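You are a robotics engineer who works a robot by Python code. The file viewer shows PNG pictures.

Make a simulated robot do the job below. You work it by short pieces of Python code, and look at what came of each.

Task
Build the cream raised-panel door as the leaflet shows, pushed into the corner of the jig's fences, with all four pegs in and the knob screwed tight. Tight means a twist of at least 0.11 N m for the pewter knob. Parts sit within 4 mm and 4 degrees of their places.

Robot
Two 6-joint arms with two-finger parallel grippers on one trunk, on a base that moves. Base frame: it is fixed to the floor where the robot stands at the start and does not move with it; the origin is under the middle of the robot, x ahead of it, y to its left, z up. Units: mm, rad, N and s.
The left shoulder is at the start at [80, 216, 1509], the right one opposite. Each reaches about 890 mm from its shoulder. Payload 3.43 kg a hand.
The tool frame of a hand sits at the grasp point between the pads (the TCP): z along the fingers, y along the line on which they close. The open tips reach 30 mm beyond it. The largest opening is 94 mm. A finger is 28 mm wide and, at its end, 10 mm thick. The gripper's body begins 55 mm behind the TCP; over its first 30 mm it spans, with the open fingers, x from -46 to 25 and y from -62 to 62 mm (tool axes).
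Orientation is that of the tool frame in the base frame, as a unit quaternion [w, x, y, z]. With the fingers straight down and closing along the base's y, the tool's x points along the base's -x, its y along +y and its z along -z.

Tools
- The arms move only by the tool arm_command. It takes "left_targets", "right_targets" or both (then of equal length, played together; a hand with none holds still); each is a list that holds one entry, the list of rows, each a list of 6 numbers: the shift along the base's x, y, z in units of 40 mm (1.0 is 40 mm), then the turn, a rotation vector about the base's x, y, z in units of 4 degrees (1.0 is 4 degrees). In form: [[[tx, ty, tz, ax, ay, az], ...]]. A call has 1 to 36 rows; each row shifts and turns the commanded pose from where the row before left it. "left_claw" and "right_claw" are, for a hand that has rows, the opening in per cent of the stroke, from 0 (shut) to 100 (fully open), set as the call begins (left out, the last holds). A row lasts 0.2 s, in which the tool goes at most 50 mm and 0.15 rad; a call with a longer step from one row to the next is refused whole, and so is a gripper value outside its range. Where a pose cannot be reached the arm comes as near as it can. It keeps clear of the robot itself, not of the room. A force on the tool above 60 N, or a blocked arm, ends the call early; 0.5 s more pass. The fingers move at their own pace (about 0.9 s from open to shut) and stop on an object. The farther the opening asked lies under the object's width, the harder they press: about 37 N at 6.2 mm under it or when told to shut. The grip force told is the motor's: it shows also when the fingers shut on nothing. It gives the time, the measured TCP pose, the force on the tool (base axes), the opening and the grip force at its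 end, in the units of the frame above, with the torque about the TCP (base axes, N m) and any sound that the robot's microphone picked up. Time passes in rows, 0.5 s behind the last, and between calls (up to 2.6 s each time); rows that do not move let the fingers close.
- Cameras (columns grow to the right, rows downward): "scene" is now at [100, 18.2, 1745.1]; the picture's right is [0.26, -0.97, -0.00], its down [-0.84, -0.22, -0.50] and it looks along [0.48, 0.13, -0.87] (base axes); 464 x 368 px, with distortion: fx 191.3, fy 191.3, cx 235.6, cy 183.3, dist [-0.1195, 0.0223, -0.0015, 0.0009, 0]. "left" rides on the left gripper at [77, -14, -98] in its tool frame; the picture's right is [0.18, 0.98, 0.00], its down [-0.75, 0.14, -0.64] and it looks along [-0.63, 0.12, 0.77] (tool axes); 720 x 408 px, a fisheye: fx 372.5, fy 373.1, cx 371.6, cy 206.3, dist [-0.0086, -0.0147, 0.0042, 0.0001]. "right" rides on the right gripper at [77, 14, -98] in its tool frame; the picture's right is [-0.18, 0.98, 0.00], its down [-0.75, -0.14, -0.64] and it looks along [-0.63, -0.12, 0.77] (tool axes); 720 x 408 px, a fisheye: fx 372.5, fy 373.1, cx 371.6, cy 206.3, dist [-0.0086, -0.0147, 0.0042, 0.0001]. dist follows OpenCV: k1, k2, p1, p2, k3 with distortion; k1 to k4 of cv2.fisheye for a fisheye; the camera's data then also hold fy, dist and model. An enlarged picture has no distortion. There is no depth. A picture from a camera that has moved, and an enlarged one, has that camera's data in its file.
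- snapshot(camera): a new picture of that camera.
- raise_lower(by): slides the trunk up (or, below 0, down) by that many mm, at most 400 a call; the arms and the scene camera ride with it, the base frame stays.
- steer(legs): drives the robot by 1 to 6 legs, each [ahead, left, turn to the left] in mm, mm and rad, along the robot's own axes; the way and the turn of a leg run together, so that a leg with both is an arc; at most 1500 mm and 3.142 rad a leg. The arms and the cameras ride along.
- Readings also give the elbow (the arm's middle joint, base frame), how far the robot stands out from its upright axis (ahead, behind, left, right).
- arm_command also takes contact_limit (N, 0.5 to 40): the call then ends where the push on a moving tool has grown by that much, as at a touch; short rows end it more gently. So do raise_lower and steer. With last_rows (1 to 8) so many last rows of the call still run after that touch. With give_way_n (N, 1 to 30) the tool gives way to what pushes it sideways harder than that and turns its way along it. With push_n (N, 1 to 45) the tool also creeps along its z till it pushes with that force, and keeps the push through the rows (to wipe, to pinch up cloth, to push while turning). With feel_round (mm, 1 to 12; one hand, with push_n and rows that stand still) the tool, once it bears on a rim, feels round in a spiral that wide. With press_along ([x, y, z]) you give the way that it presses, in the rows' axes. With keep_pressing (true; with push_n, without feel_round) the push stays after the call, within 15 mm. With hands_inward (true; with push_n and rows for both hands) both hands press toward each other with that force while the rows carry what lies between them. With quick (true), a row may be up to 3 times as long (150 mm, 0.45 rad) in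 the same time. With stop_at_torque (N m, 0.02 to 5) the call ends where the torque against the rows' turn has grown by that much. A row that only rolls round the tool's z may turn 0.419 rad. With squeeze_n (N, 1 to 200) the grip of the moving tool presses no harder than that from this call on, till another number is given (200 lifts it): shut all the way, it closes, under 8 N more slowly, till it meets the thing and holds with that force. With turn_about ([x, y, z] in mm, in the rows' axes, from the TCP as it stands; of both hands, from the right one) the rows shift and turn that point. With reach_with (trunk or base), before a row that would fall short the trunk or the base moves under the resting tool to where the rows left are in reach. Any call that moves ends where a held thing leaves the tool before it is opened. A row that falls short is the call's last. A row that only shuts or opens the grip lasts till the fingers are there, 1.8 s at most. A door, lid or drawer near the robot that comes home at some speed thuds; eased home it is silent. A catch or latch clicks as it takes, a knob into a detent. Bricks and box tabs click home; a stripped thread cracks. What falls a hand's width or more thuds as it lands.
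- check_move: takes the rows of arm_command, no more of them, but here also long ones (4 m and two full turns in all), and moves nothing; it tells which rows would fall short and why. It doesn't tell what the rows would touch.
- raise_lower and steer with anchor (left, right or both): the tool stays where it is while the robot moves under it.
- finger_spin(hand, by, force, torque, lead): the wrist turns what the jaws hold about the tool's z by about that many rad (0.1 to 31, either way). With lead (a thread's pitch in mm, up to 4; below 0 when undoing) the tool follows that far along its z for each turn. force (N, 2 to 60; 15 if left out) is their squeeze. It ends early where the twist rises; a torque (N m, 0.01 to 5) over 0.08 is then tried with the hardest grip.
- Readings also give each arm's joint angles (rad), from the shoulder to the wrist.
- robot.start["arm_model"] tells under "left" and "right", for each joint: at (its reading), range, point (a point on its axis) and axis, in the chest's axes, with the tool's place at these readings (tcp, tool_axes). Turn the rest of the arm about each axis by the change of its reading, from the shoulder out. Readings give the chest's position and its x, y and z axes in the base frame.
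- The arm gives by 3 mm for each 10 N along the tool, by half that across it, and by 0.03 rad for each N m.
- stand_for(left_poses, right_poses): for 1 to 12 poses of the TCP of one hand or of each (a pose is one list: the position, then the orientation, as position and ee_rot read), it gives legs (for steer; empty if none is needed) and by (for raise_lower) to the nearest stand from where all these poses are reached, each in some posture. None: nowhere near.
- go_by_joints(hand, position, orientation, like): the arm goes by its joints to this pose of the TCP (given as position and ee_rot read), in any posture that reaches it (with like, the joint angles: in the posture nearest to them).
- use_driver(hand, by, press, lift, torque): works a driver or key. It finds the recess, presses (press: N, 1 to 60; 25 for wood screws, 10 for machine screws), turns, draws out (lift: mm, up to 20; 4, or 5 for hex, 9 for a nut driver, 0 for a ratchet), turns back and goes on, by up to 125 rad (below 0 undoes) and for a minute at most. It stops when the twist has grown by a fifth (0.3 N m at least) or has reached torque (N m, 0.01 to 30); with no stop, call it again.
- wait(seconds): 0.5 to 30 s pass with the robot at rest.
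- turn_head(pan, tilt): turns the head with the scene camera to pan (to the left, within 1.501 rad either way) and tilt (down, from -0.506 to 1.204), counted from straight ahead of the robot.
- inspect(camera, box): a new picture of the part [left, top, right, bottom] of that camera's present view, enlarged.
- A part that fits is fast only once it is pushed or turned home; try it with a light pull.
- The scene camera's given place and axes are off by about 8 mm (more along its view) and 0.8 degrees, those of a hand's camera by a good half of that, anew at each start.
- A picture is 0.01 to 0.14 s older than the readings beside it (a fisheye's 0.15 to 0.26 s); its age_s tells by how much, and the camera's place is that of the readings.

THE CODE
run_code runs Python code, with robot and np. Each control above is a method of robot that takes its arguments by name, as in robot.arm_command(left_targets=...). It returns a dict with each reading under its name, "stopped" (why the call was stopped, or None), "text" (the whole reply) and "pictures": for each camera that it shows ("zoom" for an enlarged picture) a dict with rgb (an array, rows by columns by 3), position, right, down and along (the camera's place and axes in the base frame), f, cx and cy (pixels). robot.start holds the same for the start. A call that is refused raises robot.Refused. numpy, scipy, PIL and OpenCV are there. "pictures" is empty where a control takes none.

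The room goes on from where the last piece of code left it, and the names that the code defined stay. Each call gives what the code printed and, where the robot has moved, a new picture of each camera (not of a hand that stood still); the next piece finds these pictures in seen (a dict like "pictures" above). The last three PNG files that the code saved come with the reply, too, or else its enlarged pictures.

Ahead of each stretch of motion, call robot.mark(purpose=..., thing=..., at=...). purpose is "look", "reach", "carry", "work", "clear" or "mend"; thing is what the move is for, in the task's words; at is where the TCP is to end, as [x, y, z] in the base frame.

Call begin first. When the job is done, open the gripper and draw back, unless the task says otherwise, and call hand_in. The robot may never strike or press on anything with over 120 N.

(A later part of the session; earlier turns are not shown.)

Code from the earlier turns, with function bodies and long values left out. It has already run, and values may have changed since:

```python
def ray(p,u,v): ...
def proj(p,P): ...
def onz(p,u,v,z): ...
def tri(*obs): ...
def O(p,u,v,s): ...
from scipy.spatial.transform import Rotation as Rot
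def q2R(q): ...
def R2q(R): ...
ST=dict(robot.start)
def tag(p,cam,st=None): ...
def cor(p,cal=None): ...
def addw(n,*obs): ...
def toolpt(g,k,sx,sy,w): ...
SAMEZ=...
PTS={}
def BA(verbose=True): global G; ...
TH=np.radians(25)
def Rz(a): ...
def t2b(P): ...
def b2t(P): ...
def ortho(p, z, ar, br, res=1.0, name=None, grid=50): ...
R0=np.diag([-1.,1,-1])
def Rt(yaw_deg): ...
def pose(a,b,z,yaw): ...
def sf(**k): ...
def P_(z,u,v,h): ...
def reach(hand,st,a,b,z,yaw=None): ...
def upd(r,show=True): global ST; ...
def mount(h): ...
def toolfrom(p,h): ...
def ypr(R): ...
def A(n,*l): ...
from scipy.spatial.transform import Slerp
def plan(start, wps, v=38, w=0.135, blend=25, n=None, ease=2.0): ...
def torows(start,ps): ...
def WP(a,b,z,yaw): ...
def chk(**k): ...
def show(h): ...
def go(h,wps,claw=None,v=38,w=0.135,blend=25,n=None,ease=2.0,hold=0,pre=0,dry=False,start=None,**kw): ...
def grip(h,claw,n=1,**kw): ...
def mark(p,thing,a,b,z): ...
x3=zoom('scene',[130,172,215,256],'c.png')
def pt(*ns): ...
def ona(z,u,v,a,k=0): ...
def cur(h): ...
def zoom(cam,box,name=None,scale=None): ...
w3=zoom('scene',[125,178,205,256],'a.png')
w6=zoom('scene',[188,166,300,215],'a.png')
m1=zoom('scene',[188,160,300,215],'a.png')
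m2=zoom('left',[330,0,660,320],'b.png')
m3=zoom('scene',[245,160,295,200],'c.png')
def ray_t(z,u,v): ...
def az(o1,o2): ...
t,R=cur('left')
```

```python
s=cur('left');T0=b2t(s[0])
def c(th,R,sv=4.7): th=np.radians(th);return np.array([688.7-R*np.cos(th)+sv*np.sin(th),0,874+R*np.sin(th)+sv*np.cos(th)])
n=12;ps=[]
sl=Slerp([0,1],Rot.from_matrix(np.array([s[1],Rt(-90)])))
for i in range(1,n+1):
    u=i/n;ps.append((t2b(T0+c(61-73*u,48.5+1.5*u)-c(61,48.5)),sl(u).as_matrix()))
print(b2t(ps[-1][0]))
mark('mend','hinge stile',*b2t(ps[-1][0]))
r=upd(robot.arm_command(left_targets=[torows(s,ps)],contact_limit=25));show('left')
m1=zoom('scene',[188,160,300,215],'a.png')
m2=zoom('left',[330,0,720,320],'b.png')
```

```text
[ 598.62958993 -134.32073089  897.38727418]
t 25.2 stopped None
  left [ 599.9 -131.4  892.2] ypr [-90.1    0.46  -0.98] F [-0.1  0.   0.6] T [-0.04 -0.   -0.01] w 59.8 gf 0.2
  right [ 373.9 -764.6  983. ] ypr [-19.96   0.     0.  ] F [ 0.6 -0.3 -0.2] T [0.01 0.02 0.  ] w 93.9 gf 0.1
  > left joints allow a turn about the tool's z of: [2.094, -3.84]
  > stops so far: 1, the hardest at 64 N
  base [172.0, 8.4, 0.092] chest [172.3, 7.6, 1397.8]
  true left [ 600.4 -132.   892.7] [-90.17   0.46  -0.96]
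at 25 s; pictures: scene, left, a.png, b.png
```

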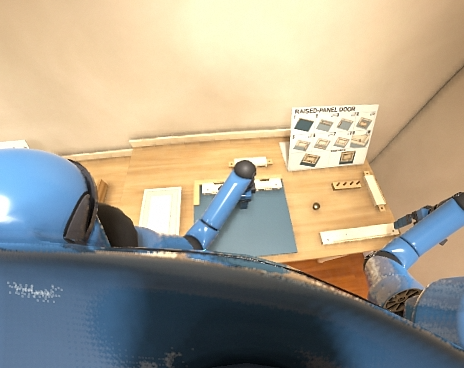

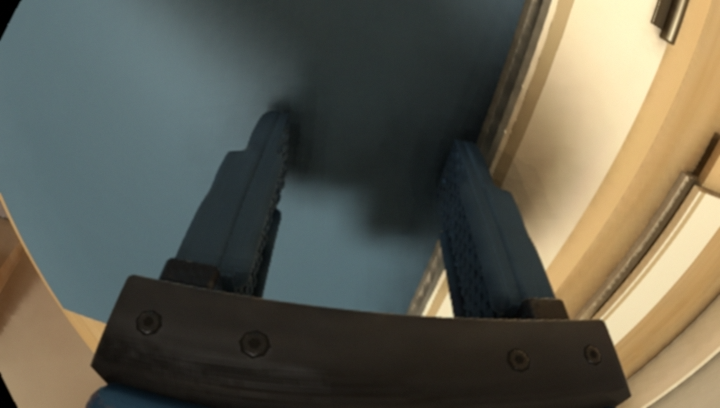

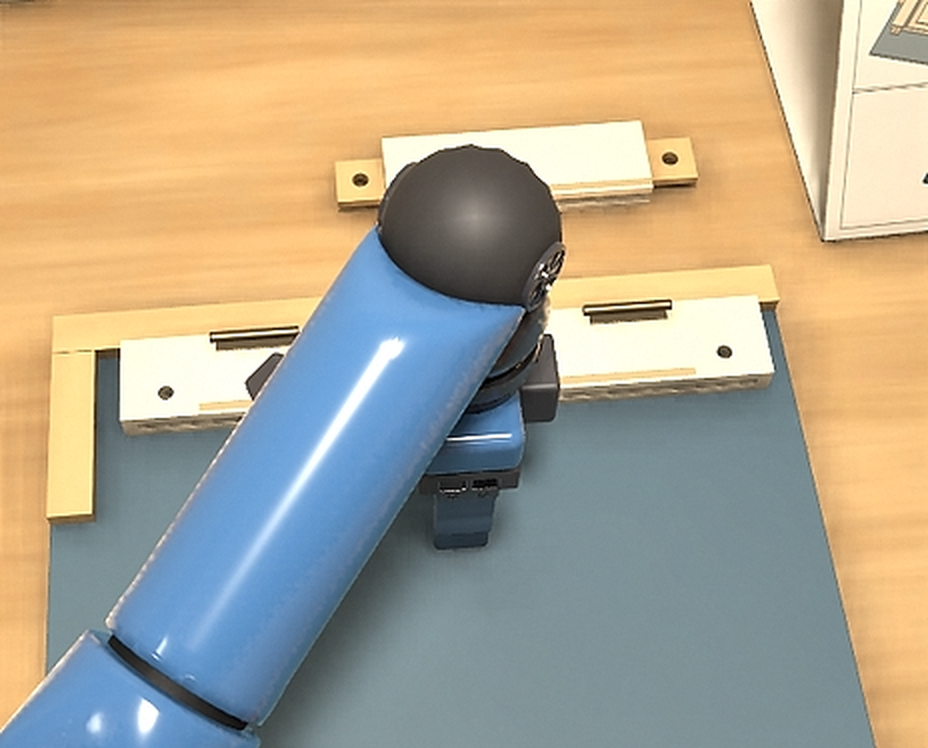

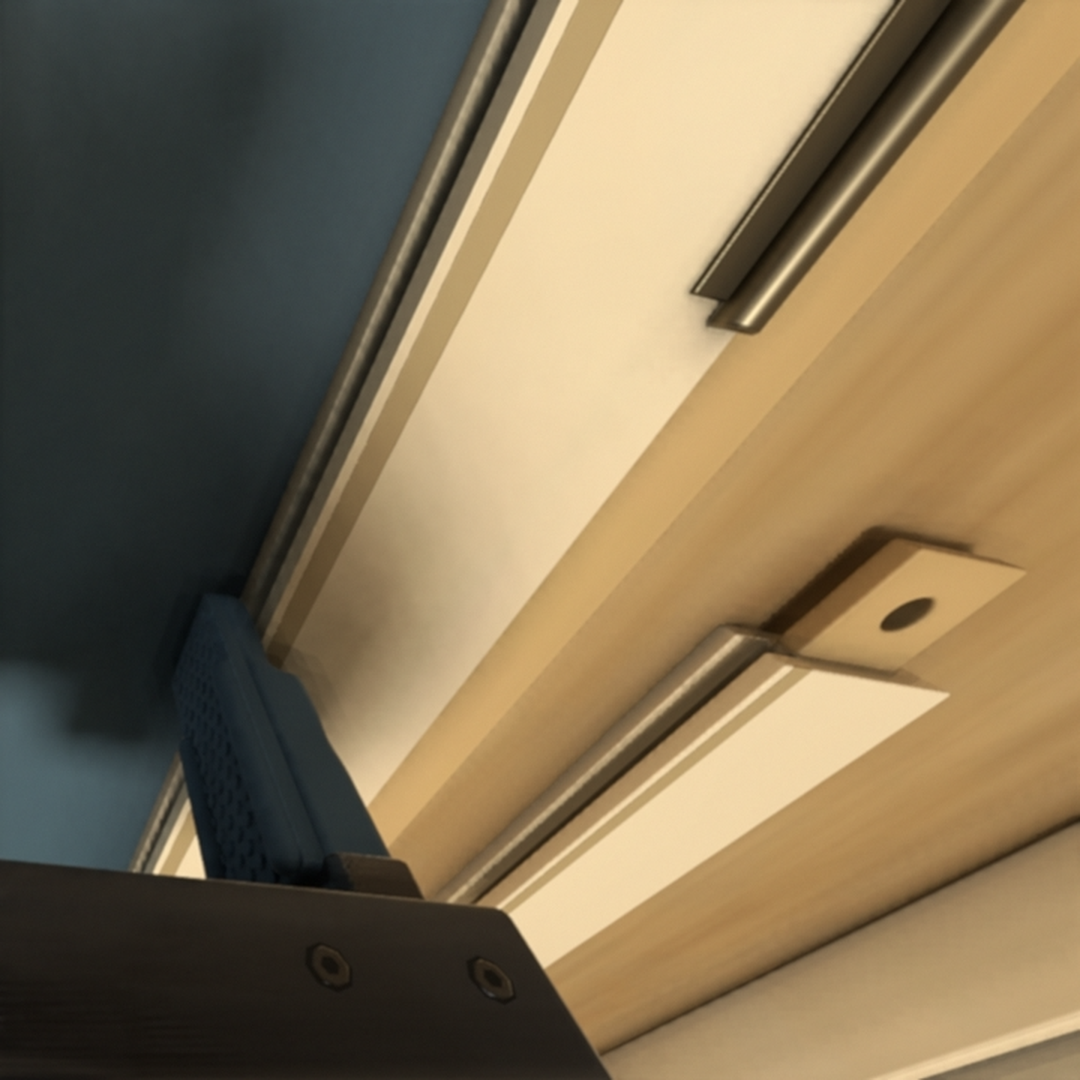

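```python
print([P_(m1,u,v,878.5) for u,v in((121,341),(120,421),(757,295),(774,373))])
mark('mend','hinge stile',630,-312,894)
r=go('left',[(588,-134,895,-90),(588,-338,895,-90),(630,-338,895,-90)],v=32,blend=7,ease=2,contact_limit=None) if False else None
s=cur('left')
ps=plan(s,[WP(589,-133,895,-90)],n=2,ease=.5)
ps+=plan(ps[-1],[WP(586,-340,895,-90),WP(630,-340,895,-90)],v=34,blend=14,ease=2)
r=upd(robot.arm_command(left_targets=[torows(s,ps)]));show('left')
```

```text
[array([690.7,  47.7, 878.5]), array([640.4,  47.8, 878.5]), array([ 691.1, -312.6,  878.5]), array([ 640.7, -312.3,  878.5])]
t 28.2 stopped None
  left [ 630.  -339.3  895.6] ypr [-89.93   0.19  -0.12] F [-0.8  0.2 -0.2] T [-0.02 -0.02  0.01] w 59.8 gf 0.1
  right [ 373.6 -764.7  982.8] ypr [-19.96   0.     0.  ] F [-0.7 -0.1 -0.2] T [-0.02 -0.    0.03] w 93.9 gf 0.0
  > left joints allow a turn about the tool's z of: [2.269, -3.491]
  > stops so far: 1, the hardest at 64 N
  base [171.9, 8.4, 0.092] chest [172.1, 7.2, 1397.8]
  true left [ 629.4 -338.9  894.9] [-90.02   0.12  -0.09]
at 28 s; pictures: scene, left
```

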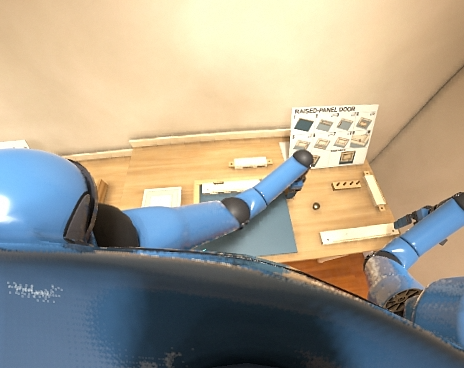

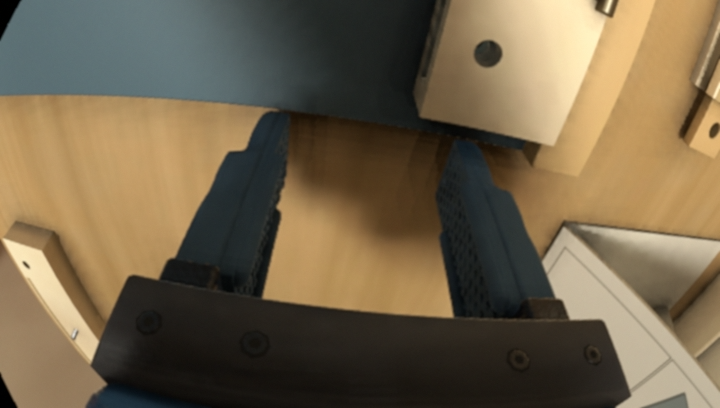

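```python
n1=zoom('left',[390,0,630,200],'a.png')
mark('mend','hinge stile',630,-311,895)
r=go('left',[(630.5,-307,895,-90)],n=8,ease=.5,contact_limit=5)
n2=zoom('scene',[188,160,300,215],'b.png')
```

```text
t 30.6 stopped stopped in row 8 (left hand): the force on the tool changed by as much as was asked; the commanded pose now lies on the row's line, as far along as the tool got
  left [ 630.1 -312.1  894.5] ypr [-90.25  -0.06  -0.1 ] F [ 0.4 -0.1  0.3] T [-0.01  0.02  0.01] w 59.8 gf 0.0
  right [ 374.1 -764.4  983. ] ypr [-19.96   0.     0.  ] F [-0.3 -1.2  0. ] T [ 0.03 -0.   -0.03] w 93.9 gf 0.0
  > left joints allow a turn about the tool's z of: [2.269, -3.665]
  > stops so far: 1, the hardest at 64 N
  > stopped in row 8 (left hand): the force on the tool changed by as much as was asked; the commanded pose now lies on the row's line, as far along as the tool got
  base [171.9, 8.4, 0.092] chest [172.4, 7.8, 1397.8]
  true left [ 629.9 -311.6  894.4] [-90.27  -0.14  -0.1 ]
at 31 s; pictures: scene, left, a.png, b.png
```

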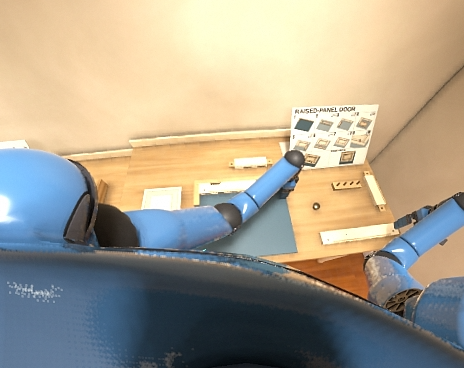

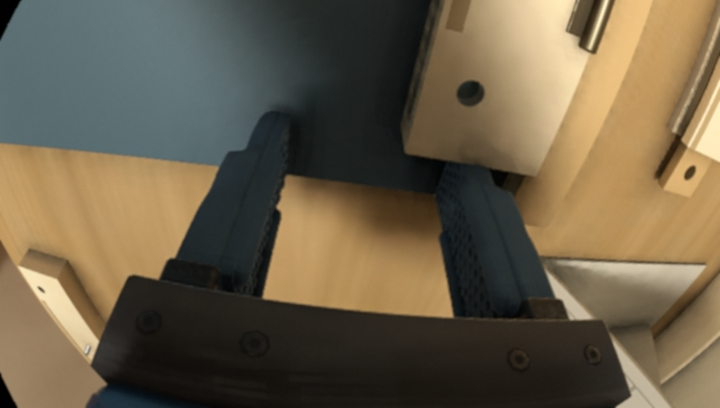

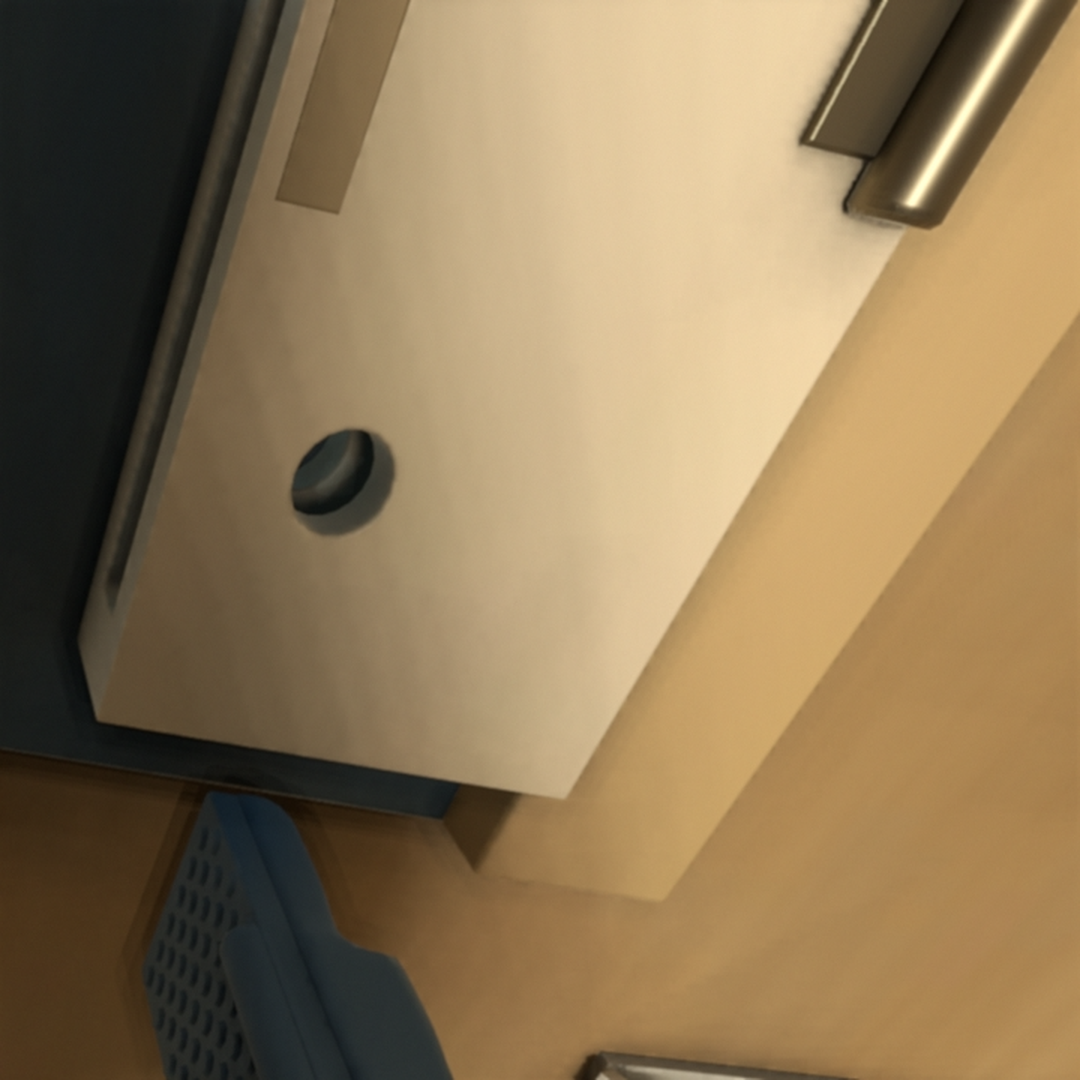

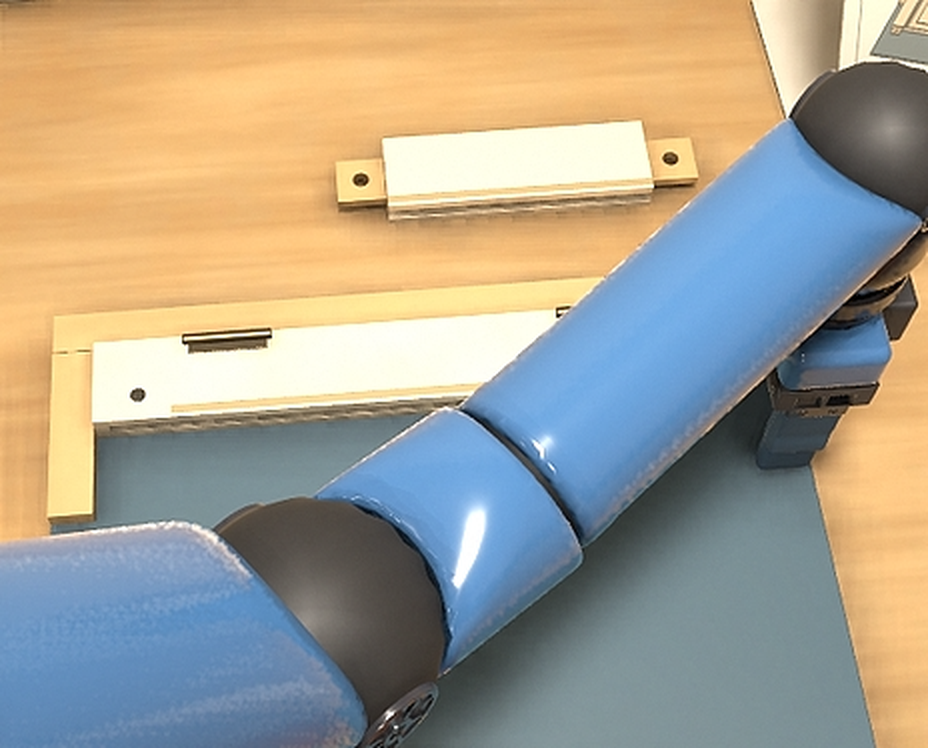

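```python
for zz in(878.5,880): print(zz,[P_(n1,u,v,zz) for u,v in((98,720),(566,798),(343,482))])
a_=P_(n1,98,720,878.5);print('bottom',ona(n1,78,645,a_[1],1))
print('fence',ona(n1,478,872,-325.6,1),ona(n1,443,818,-325.6,1),ona(n1,662,900,-325.6,1))
print([P_(n2,u,v,878.5) for u,v in((93,342),(92,422),(138,394))],[P_(n2,u,v,868.5) for u,v in((383,138),(641,121),(653,186),(387,205))])
mark('reach','left rail',801,-189,883)
s=cur('left')
ps=plan(s,[WP(630,-321,896,-90)],n=2,ease=.5)
ps+=plan(ps[-1],[WP(630,-323,930,-90),WP(801.3,-189,930,-90),WP(801.3,-189,883,-90)],v=32,blend=15,ease=2.5)
print(np.array([b2t(p) for p,_ in ps]).round(0).tolist())
r=upd(robot.arm_command(left_targets=[torows(s,ps)],left_claw=72));show('left')
```

```text
878.5 [array([ 641. , -312. ,  878.5]), array([ 691.4, -312. ,  878.5]), array([ 656. , -286.7,  878.5])]
880 [array([ 640.6, -311.4,  880. ]), array([ 690.4, -311.3,  880. ]), array([ 655.5, -286.4,  880. ])]
bottom [ 640.8 -312.   860.2]
fence [ 690.9 -325.6  872.2] [ 691.  -325.6  860.1] [ 714.5 -325.6  872. ]
[array([691.3,  63.6, 878.5]), array([641.1,  63.2, 878.5]), array([656.3,  38.3, 878.5])] [array([ 826.6, -109.3,  868.5]), array([ 826.3, -268.4,  868.5]), array([ 777.5, -268. ,  868.5]), array([ 777. , -108. ,  868.5])]
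[[630.0, -316.0, 895.0], [630.0, -321.0, 896.0], [630.0, -321.0, 902.0], [630.0, -322.0, 920.0], [647.0, -309.0, 930.0], [672.0, -290.0, 930.0], [696.0, -271.0, 930.0], [721.0, -252.0, 930.0], [745.0, -233.0, 930.0], [770.0, -214.0, 930.0], [794.0, -195.0, 929.0], [801.0, -189.0, 908.0], [801.0, -189.0, 889.0], [801.0, -189.0, 883.0]]
t 33.7 stopped None
  left [ 803.6 -189.3  883. ] ypr [-89.84  -0.16  -0.04] F [-0.3 -0.6  0.9] T [0.02 0.   0.  ] w 68.0 gf 0.0
  right [ 374.  -764.5  982.9] ypr [-19.96   0.     0.  ] F [ 0.1 -0.  -0.1] T [-0.    0.01  0.01] w 93.9 gf 0.0
  > left joints allow a turn about the tool's z of: [1.92, -4.014]
  > stops so far: 1, the hardest at 64 N
  base [172.0, 8.4, 0.092] chest [172.3, 7.8, 1397.8]
  true left [ 802.3 -188.6  883.4] [-89.81  -0.16  -0.11]
at 34 s; pictures: scene, left
```

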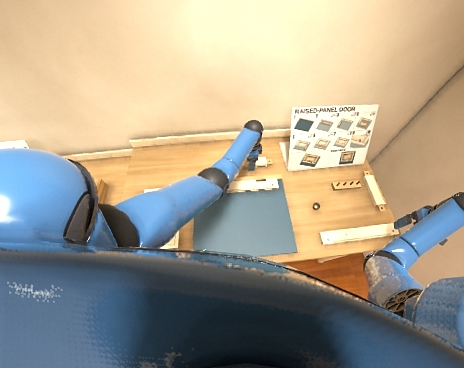

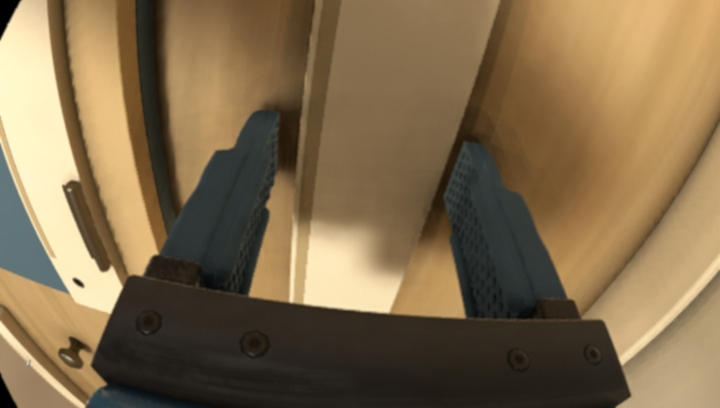

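```python
r=grip('left',40)
g0=cur('left');print(b2t(g0[0]))
mark('carry','left rail',524,36,900)
s=g0
wps=[WP(802,-189,933,-90),WP(590,-75,930,-35),WP(524,36,918,0),WP(524,36,900,0)]
ps=plan(s,wps,v=36,w=0.14,blend=22,ease=2)
print(np.array([np.r_[b2t(p),ypr(R)[0]] for p,R in ps]).round(0).tolist())
rows=torows(s,ps);chk(left_targets=[rows])
```

```text
t 34.5 stopped None
  left [ 803.7 -189.5  882.5] ypr [-89.84  -0.06  -0.1 ] F [-0.1  0.4  0.1] T [-0.05  0.03 -0.01] w 49.4 gf 36.8
  right [ 373.9 -764.6  982.9] ypr [-19.96   0.     0.  ] F [-0.4  1.   0.3] T [0.01 0.02 0.01] w 93.9 gf 0.1
  > left_mean force: [-0.3, -0.3, -0.06]
  > right_mean force: [-0.28, -0.07, -0.05]
  > left joints allow a turn about the tool's z of: [1.92, -4.014]
  > stops so far: 1, the hardest at 64 N
  base [172.0, 8.4, 0.092] chest [172.4, 7.7, 1397.8]
  true left [ 802.4 -188.8  882.9] [-89.81  -0.12  -0.12]
[ 802.41308726 -188.77703503  882.89300423]
[[802.0, -189.0, 891.0, -90.0], [802.0, -189.0, 916.0, -90.0], [787.0, -181.0, 932.0, -86.0], [758.0, -165.0, 932.0, -79.0], [729.0, -150.0, 932.0, -71.0], [700.0, -134.0, 932.0, -64.0], [671.0, -119.0, 931.0, -56.0], [642.0, -103.0, 931.0, -49.0], [613.0, -88.0, 930.0, -41.0], [589.0, -70.0, 929.0, -34.0], [573.0, -47.0, 927.0, -26.0], [559.0, -23.0, 924.0, -19.0], [545.0, 1.0, 922.0, -11.0], [529.0, 27.0, 918.0, -4.0], [524.0, 36.0, 908.0, 0.0], [524.0, 36.0, 900.0, 0.0]]
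every row is in reach
at 35 s; pictures: scene, left
```

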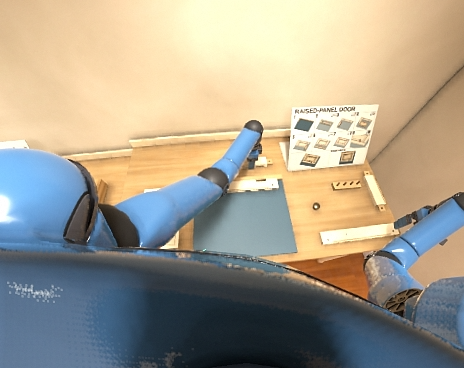

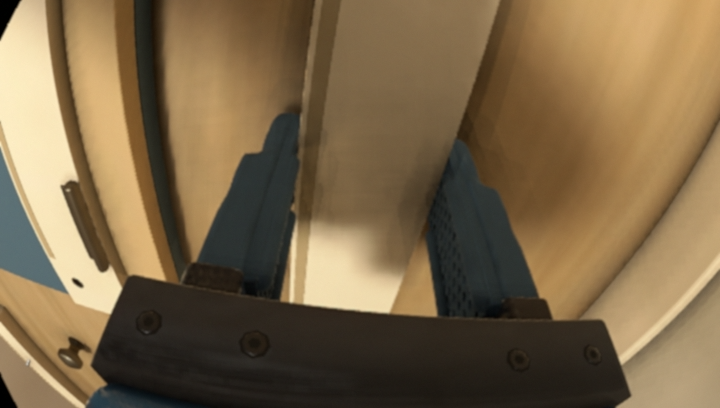

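```python
r=upd(robot.arm_command(left_targets=[rows]));show('left')
o1=zoom('scene',[185,170,255,250],'a.png')
o2=zoom('left',[230,0,620,330],'b.png')
```

```text
t 38.1 stopped None
  left [522.7  35.8 899.3] ypr [0.43 0.42 0.21] F [ 0.5 -0.  -2.1] T [0.02 0.02 0.01] w 49.4 gf 37.0
  right [ 374.2 -764.7  982.8] ypr [-19.96   0.     0.  ] F [-0.3 -0.5 -0.6] T [0.02 0.01 0.02] w 93.9 gf 0.1
  > left joints allow a turn about the tool's z of: [3.316, -2.618]
  > stops so far: 1, the hardest at 64 N
  base [172.0, 8.4, 0.092] chest [172.8, 7.7, 1397.8]
  true left [522.5  35.4 899.5] [0.36 0.32 0.26]
at 38 s; pictures: scene, left, a.png, b.png
```

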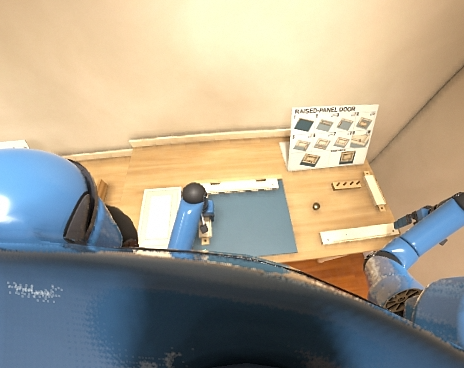

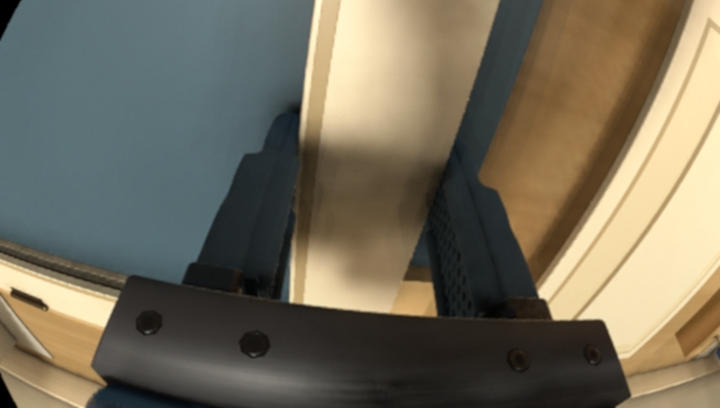

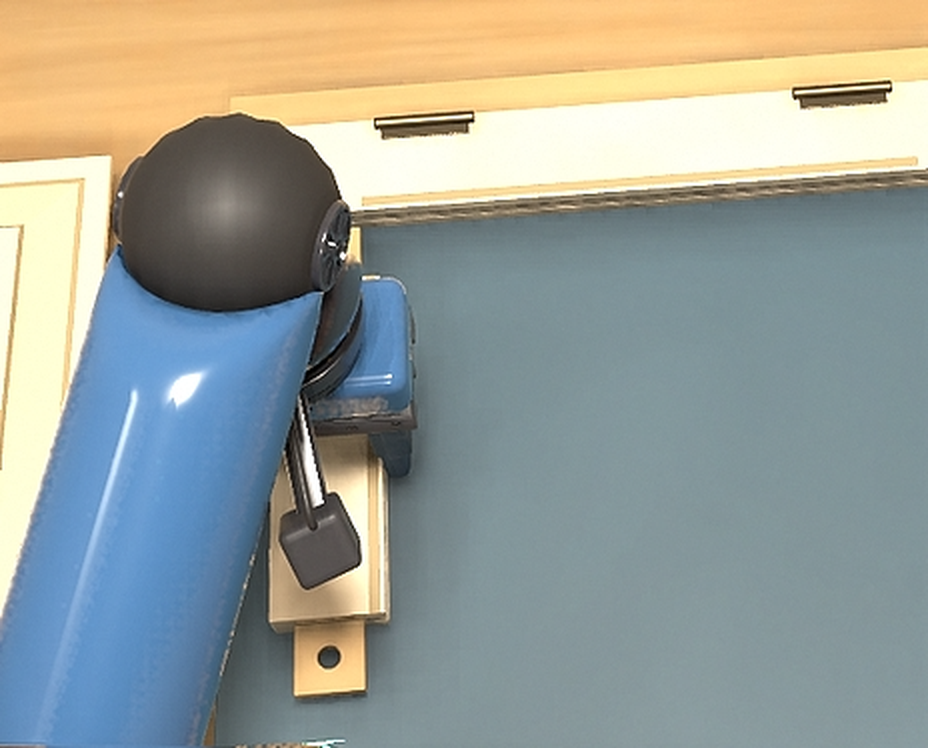

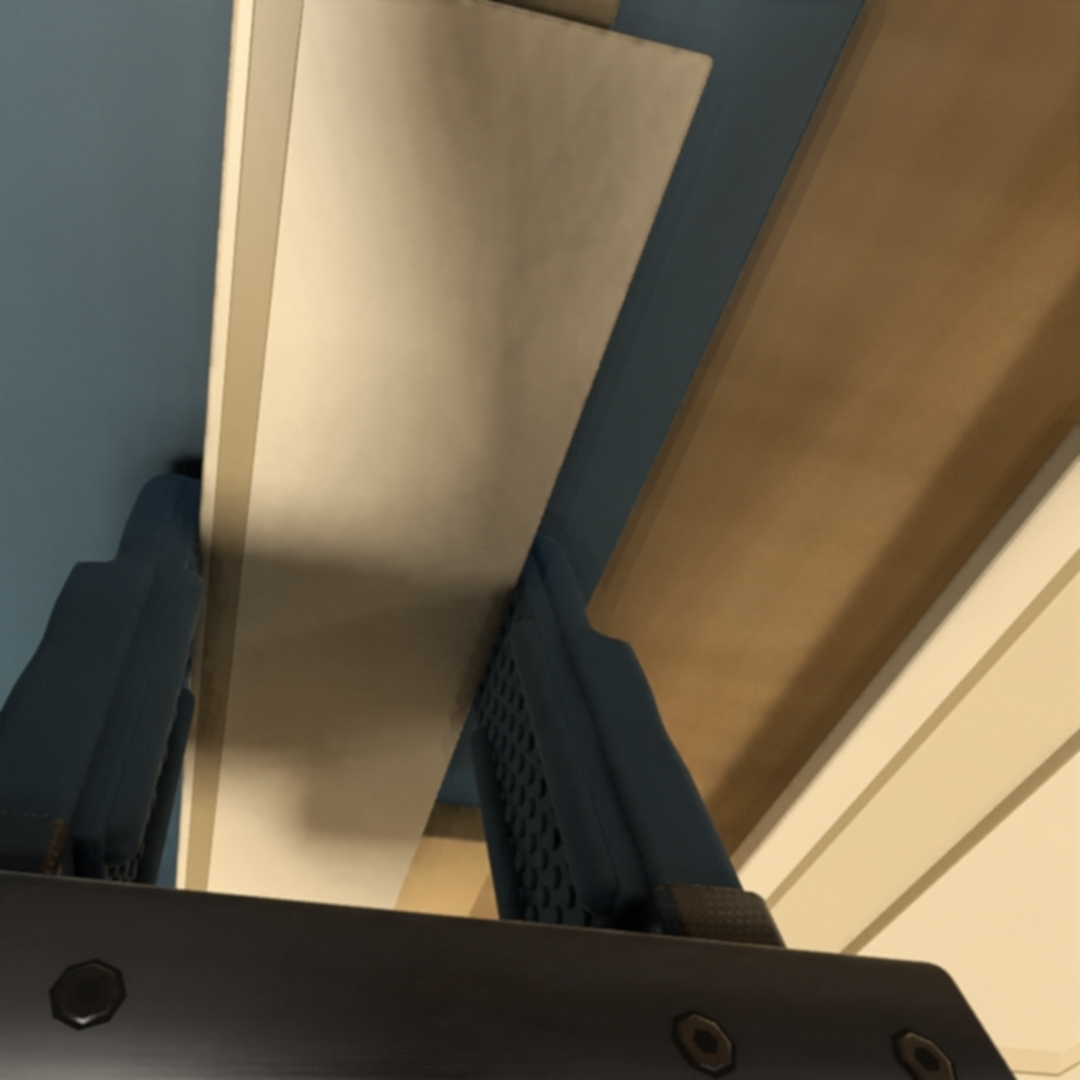

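```python
print('rail',[P_(o1,u,v,884.8) for u,v in((269,623),(389,617),(380,275))],[P_(o1,u,v,878.2) for u,v in((360,228),(294,696),(367,692),(329,657))],'strip',P_(o1,363,200,878.5))
print('rail cam',[P_(o2,u,v,884.8) for u,v in((712,57),(396,907),(233,0),(177,887))], 'fence',P_(o2,425,836,872.1),P_(o2,440,805,860.1))
o3=zoom('left',[560,0,720,200],'a.png')
o4=zoom('left',[520,150,720,400],'b.png')
o5=zoom('scene',[128,178,200,256],'c.png')
```

```text
rail [array([442.7,  60.6, 884.8]), array([441.2,   9.3, 884.8]), array([602.3,  11.3, 884.8])] [array([631.2,  21.4, 878.2]), array([412.9,  50.7, 878.2]), array([412.1,  19.8, 878.2]), array([427.9,  35.9, 878.2])] strip [646.2  19.8 878.5]
rail cam [array([443.4,  59.8, 884.8]), array([599.3,  60.7, 884.8]), array([448.2,   9.9, 884.8]), array([599.8,  10.9, 884.8])] fence [588.5  66.  872.1] [590.5  71.4 860.1]
at 38 s; pictures: a.png, b.png, c.png
```

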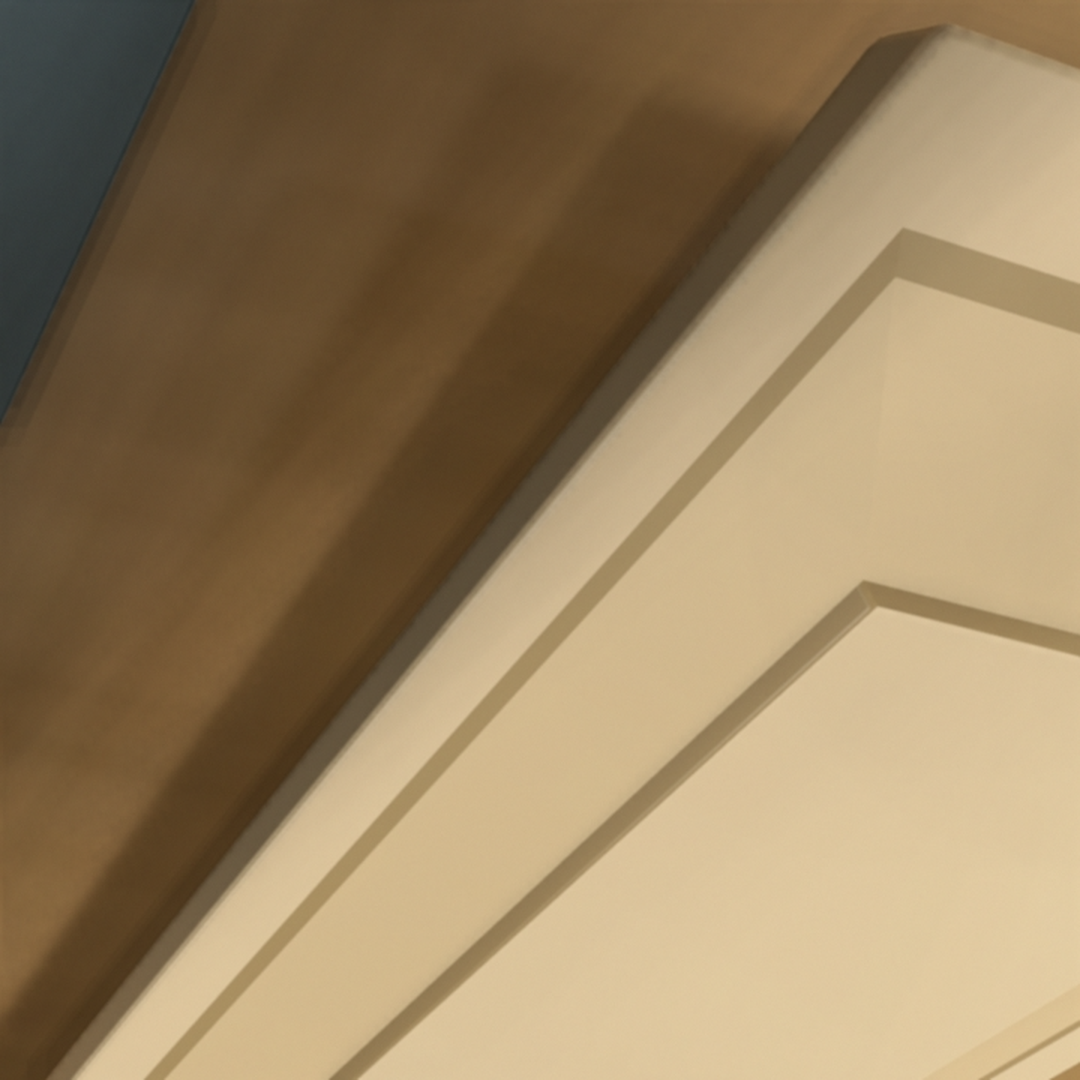

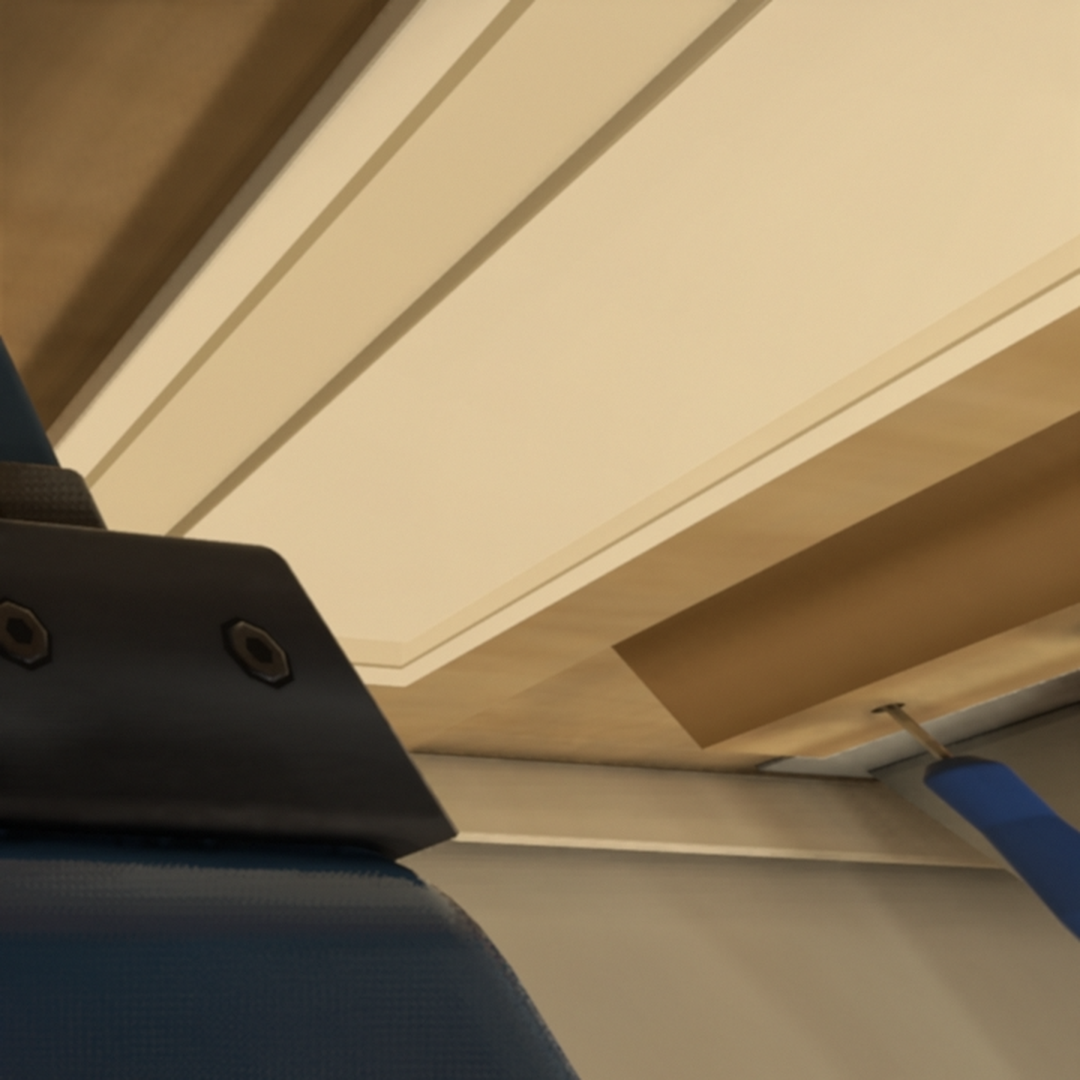

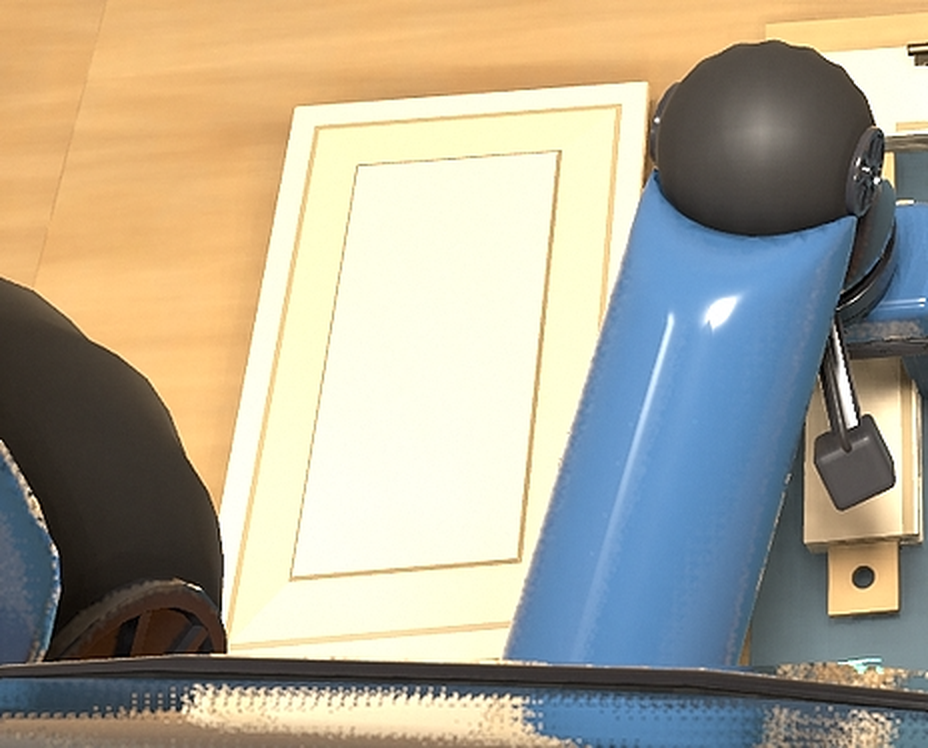

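```python
def Rtt(yaw,p=0,r=0): return Rz(TH)@Rot.from_euler('ZYX',[yaw,p,r],degrees=True).as_matrix()@R0
mark('carry','left rail',526,37.8,893)
s=cur('left')
ps=plan(s,[(t2b([525,37.8,896.5]),Rtt(0,-.12,-.1)),(t2b([525,37.8,890]),Rtt(0,-.12,-.1))],n=6,ease=.5,blend=1)
r=upd(robot.arm_command(left_targets=[torows(s,ps)],contact_limit=4));show('left')
o1=zoom('scene',[195,180,235,212],'a.png')
```

```text
t 39.6 stopped stopped in row 5 (left hand): the force on the tool changed by as much as was asked; the commanded pose now lies on the row's line, as far along as the tool got
  left [525.1  37.4 895.4] ypr [-0.18 -0.17 -0.27] F [-0.2 -0.4 -1.6] T [ 0.01 -0.    0.01] w 49.4 gf 37.2
  right [ 374.  -764.3  983.1] ypr [-19.96   0.     0.  ] F [ 1.  -0.2 -0.1] T [ 0.01  0.02 -0.05] w 93.9 gf 0.1
  > left joints allow a turn about the tool's z of: [3.316, -2.618]
  > stops so far: 1, the hardest at 64 N
  > stopped in row 5 (left hand): the force on the tool changed by as much as was asked; the commanded pose now lies on the row's line, as far along as the tool got
  base [172.0, 8.4, 0.092] chest [172.2, 8.0, 1397.8]
  true left [525.8  37.9 895.4] [-0.23 -0.24 -0.36]
at 40 s; pictures: scene, left, a.png
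```

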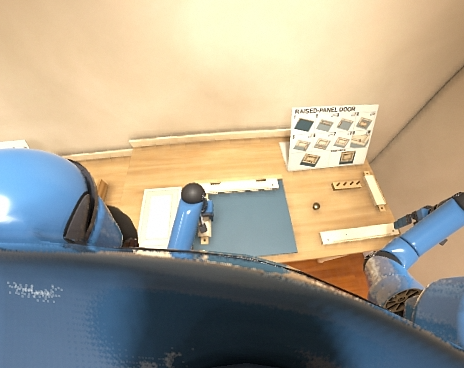

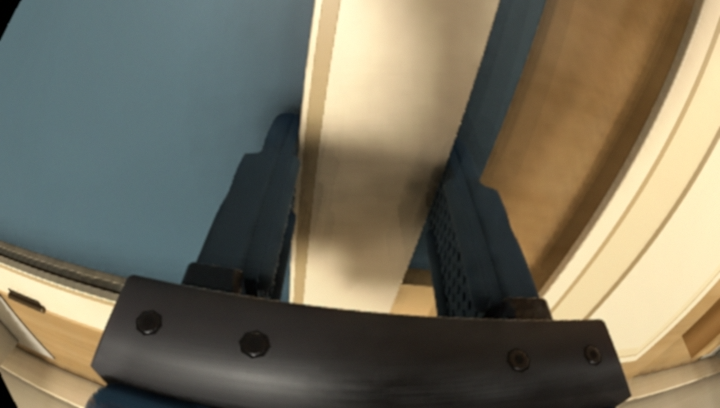

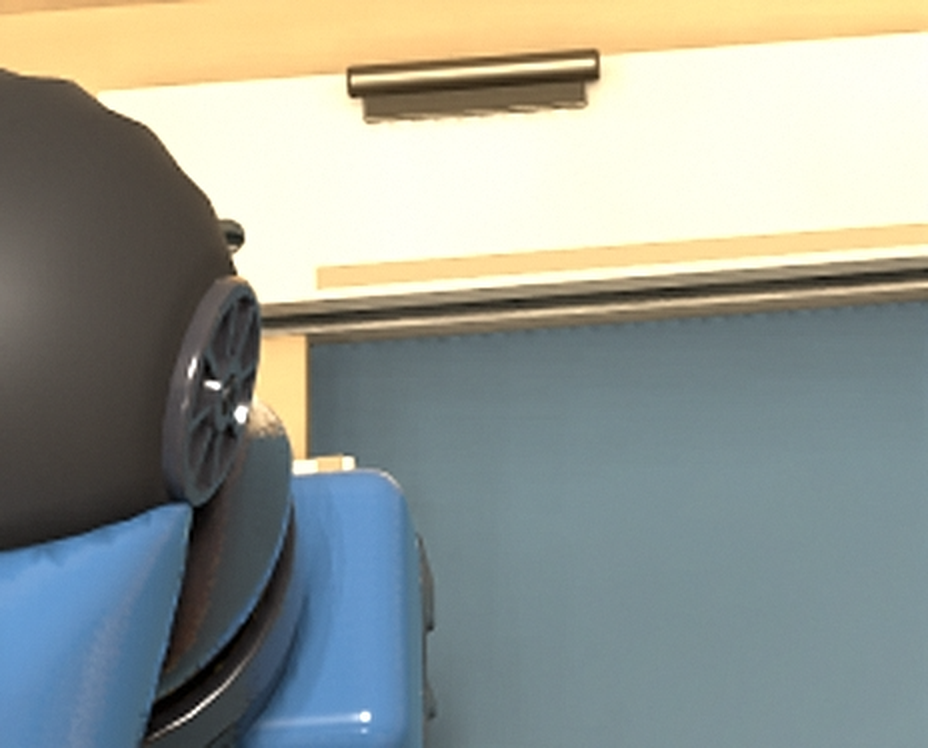

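```python
print(P_(o1,305,335,873.5),P_(o1,354,457,880),P_(o1,317,278,878.5))
mark('work','left rail',561,37.8,893.5)
s=cur('left')
ps=plan(s,[(t2b([565,38,893.8]),Rtt(0,-.12,-.1))],n=10,ease=.5)
rows=torows(s,ps)
for q in rows:q[2]=0.
rows[0][2]=-1.6/40
r=upd(robot.arm_command(left_targets=[rows],contact_limit=12));show('left')
o1=zoom('scene',[185,170,255,250],'a.png')
```

```text
[635.7  23.1 873.5] [605.9  13.1 880. ] [645.4  20.  878.5]
t 42.6 stopped stopped in row 10 (left hand): the force on the tool changed by as much as was asked; the commanded pose now lies on the row's line, as far along as the tool got
  left [560.8  37.  895.3] ypr [-0.29  0.1  -0.45] F [-4.5 -3.4  0.7] T [-0.03 -0.07  0.  ] w 49.4 gf 36.3
  right [ 375.7 -762.5  983.7] ypr [-19.96   0.     0.  ] F [ 0.1 -0.2 -0.5] T [0.02 0.02 0.  ] w 93.9 gf 0.1
  > left joints allow a turn about the tool's z of: [3.142, -2.618]
  > stops so far: 1, the hardest at 64 N
  > stopped in row 10 (left hand): the force on the tool changed by as much as was asked; the commanded pose now lies on the row's line, as far along as the tool got
  base [171.9, 7.2, 0.088] chest [170.3, 6.6, 1396.9]
  true left [560.   37.9 894.8] [-0.34  0.06 -0.38]
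at 43 s; pictures: scene, left, a.png
```

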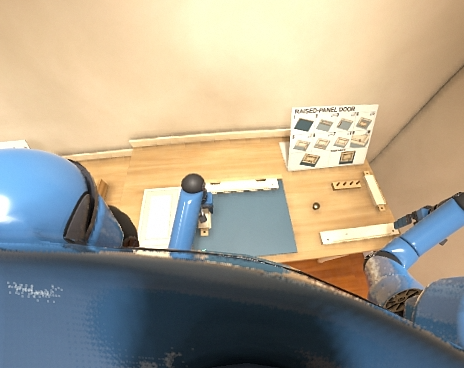

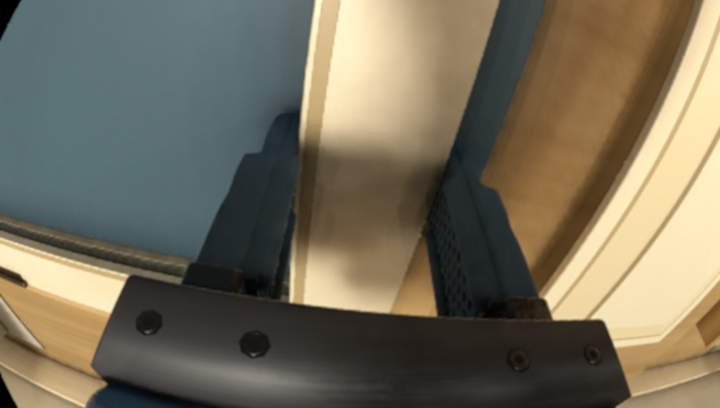

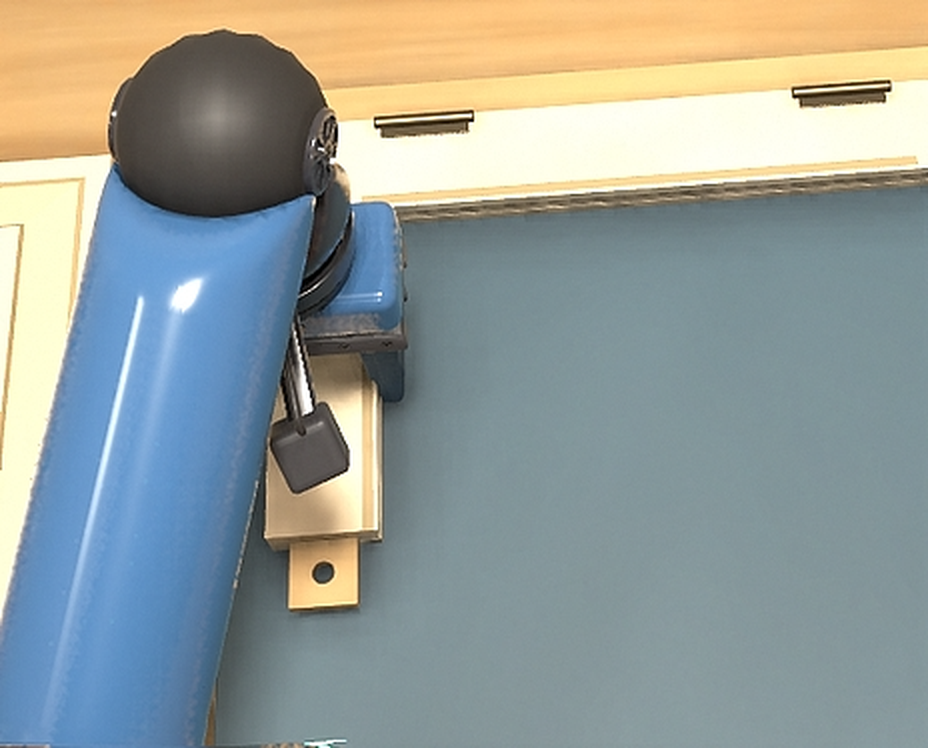

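```python
print('rail',[P_(o1,u,v,879) for u,v in((265,537),(381,531))],[P_(o1,u,v,872.5) for u,v in((288,608),(358,604),(323,572))])
A('panel farL',(o5,296,106),(o4,407,686),(w3,286,110));A('panel farR',(o5,648,81),(w3,638,84))
A('field FL',(o5,357,166),(w3,348,169));A('field FR',(o5,557,152),(w3,547,155))
A('field NR',(o5,517,558),(o3,875,606));A('panel nearR',(o3,950,25),(x3,523,662))
SAMEZ[4].append('field NR');SAMEZ[-1].append('panel nearR')
BA(False);pt('panel farL','panel farR','panel nearR','field FL','field FR','field NR','fence endfar','hs farR','ks nearL bot','rail holeL')
b_=b2t(PTS['panel nearR'])[1]
print(ona(o3,950,25,b_,1),ona(o3,875,39,b_,1),ona(o3,450,580,b_,1),ona(o3,415,570,b_,1))
print('shadow',P_(o3,650,90,850),'tool block',P_(o4,612,646,850))
```

```text
rail [array([481.4,  64.1, 879. ]), array([480. ,  12.8, 879. ])] [array([451. ,  54.6, 872.5]), array([450.3,  24. , 872.5]), array([465.6,  39.4, 872.5])]
cost 57.38763110318507 387
scene [-0.53 -0.82 -0.37] [ -3.    5.2 -11. ] sd [0.08 0.09 0.04] [1.6 1.4 1.4]
left [-0.16  0.28  0.51] [ 0.4 -3.5  8.7] sd [0.08 0.04 0.05] [0.1 0.6 0.9]
right [0.23 0.09 0.12] [ 0.6 -0.9 -5. ] sd [0.1  0.06 0.06] [0.2 0.6 1. ]
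G [ 24.1  21.4  38.9 -63.2  13.4  29.8  23.5  46.6 -54.6   0.5]
[('ks hole R', 'scene', array([-1.1,  0.2])), ('ks nearL', 'scene', array([ 1.3, -0.3])), ('ks nearR', 'right', array([0.6, 1.7])), ('rail holeL', 'left', array([1.1, 0.2])), ('rail holeR', 'right', array([-1.3,  0.3])), ('rail holeR', 'left', array([ 1.7, -0.5])), ('panel farL', 'left', array([-2.9,  1.5])), ('panel farL', 'left', array([ 2.7, -1.2])), ('knob', 'scene', array([0.8, 1.3])), ('lf BL', 'scene', array([1.5, 0.4])), ('rb holeF', 'scene', array([ 1.2, -0.1])), ('rb holeF', 'left', array([ 1.1, -0.6])), ('rb FL', 'scene', array([ 1.2, -0.9])), ('field FL', 'scene', array([-1.1,  0.2])), ('field FR', 'scene', array([-1.1,  0.4])), ('field FR', 'left', array([-1.3,  0.5])), ('rb NL', 'scene', array([ 1.5, -1.7])), ('rail nearL', 'left', array([-0.1, -1.1])), ('rail nearL', 'left', array([-1.4,  0.3])), ('rail nearL', 'left', array([-0.5,  1.5])), ('field NR', 'scene', array([ 1.1, -1.4])), ('panel nearR', 'scene', array([ 0.7, -2.6]))]
panel farL [684.2 322.8 874. ]
panel farR [684.5 147.  873.9]
panel nearR [408.6 145.3 873.8]
field FL [644.4 283.5 880.6]
field FR [644.  186.6 880.6]
field NR [448.6 185.1 880.4]
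fence endfar [ 713.  -325.6  874.1]
hs farR [ 905.2 -249.6  868.6]
ks nearL bot [ 374.7 -436.4  849.7]
rail holeL [801.2 -93.9 861.7]
[408.6 145.3 873.7] [408.7 145.3 868.3] [456.  145.3 868.9] [456.1 145.3 863.6]
shadow [410.4 144.  850. ] tool block [693.2 436.3 850. ]
at 43 s; pictures: none, as the robot has not moved
```

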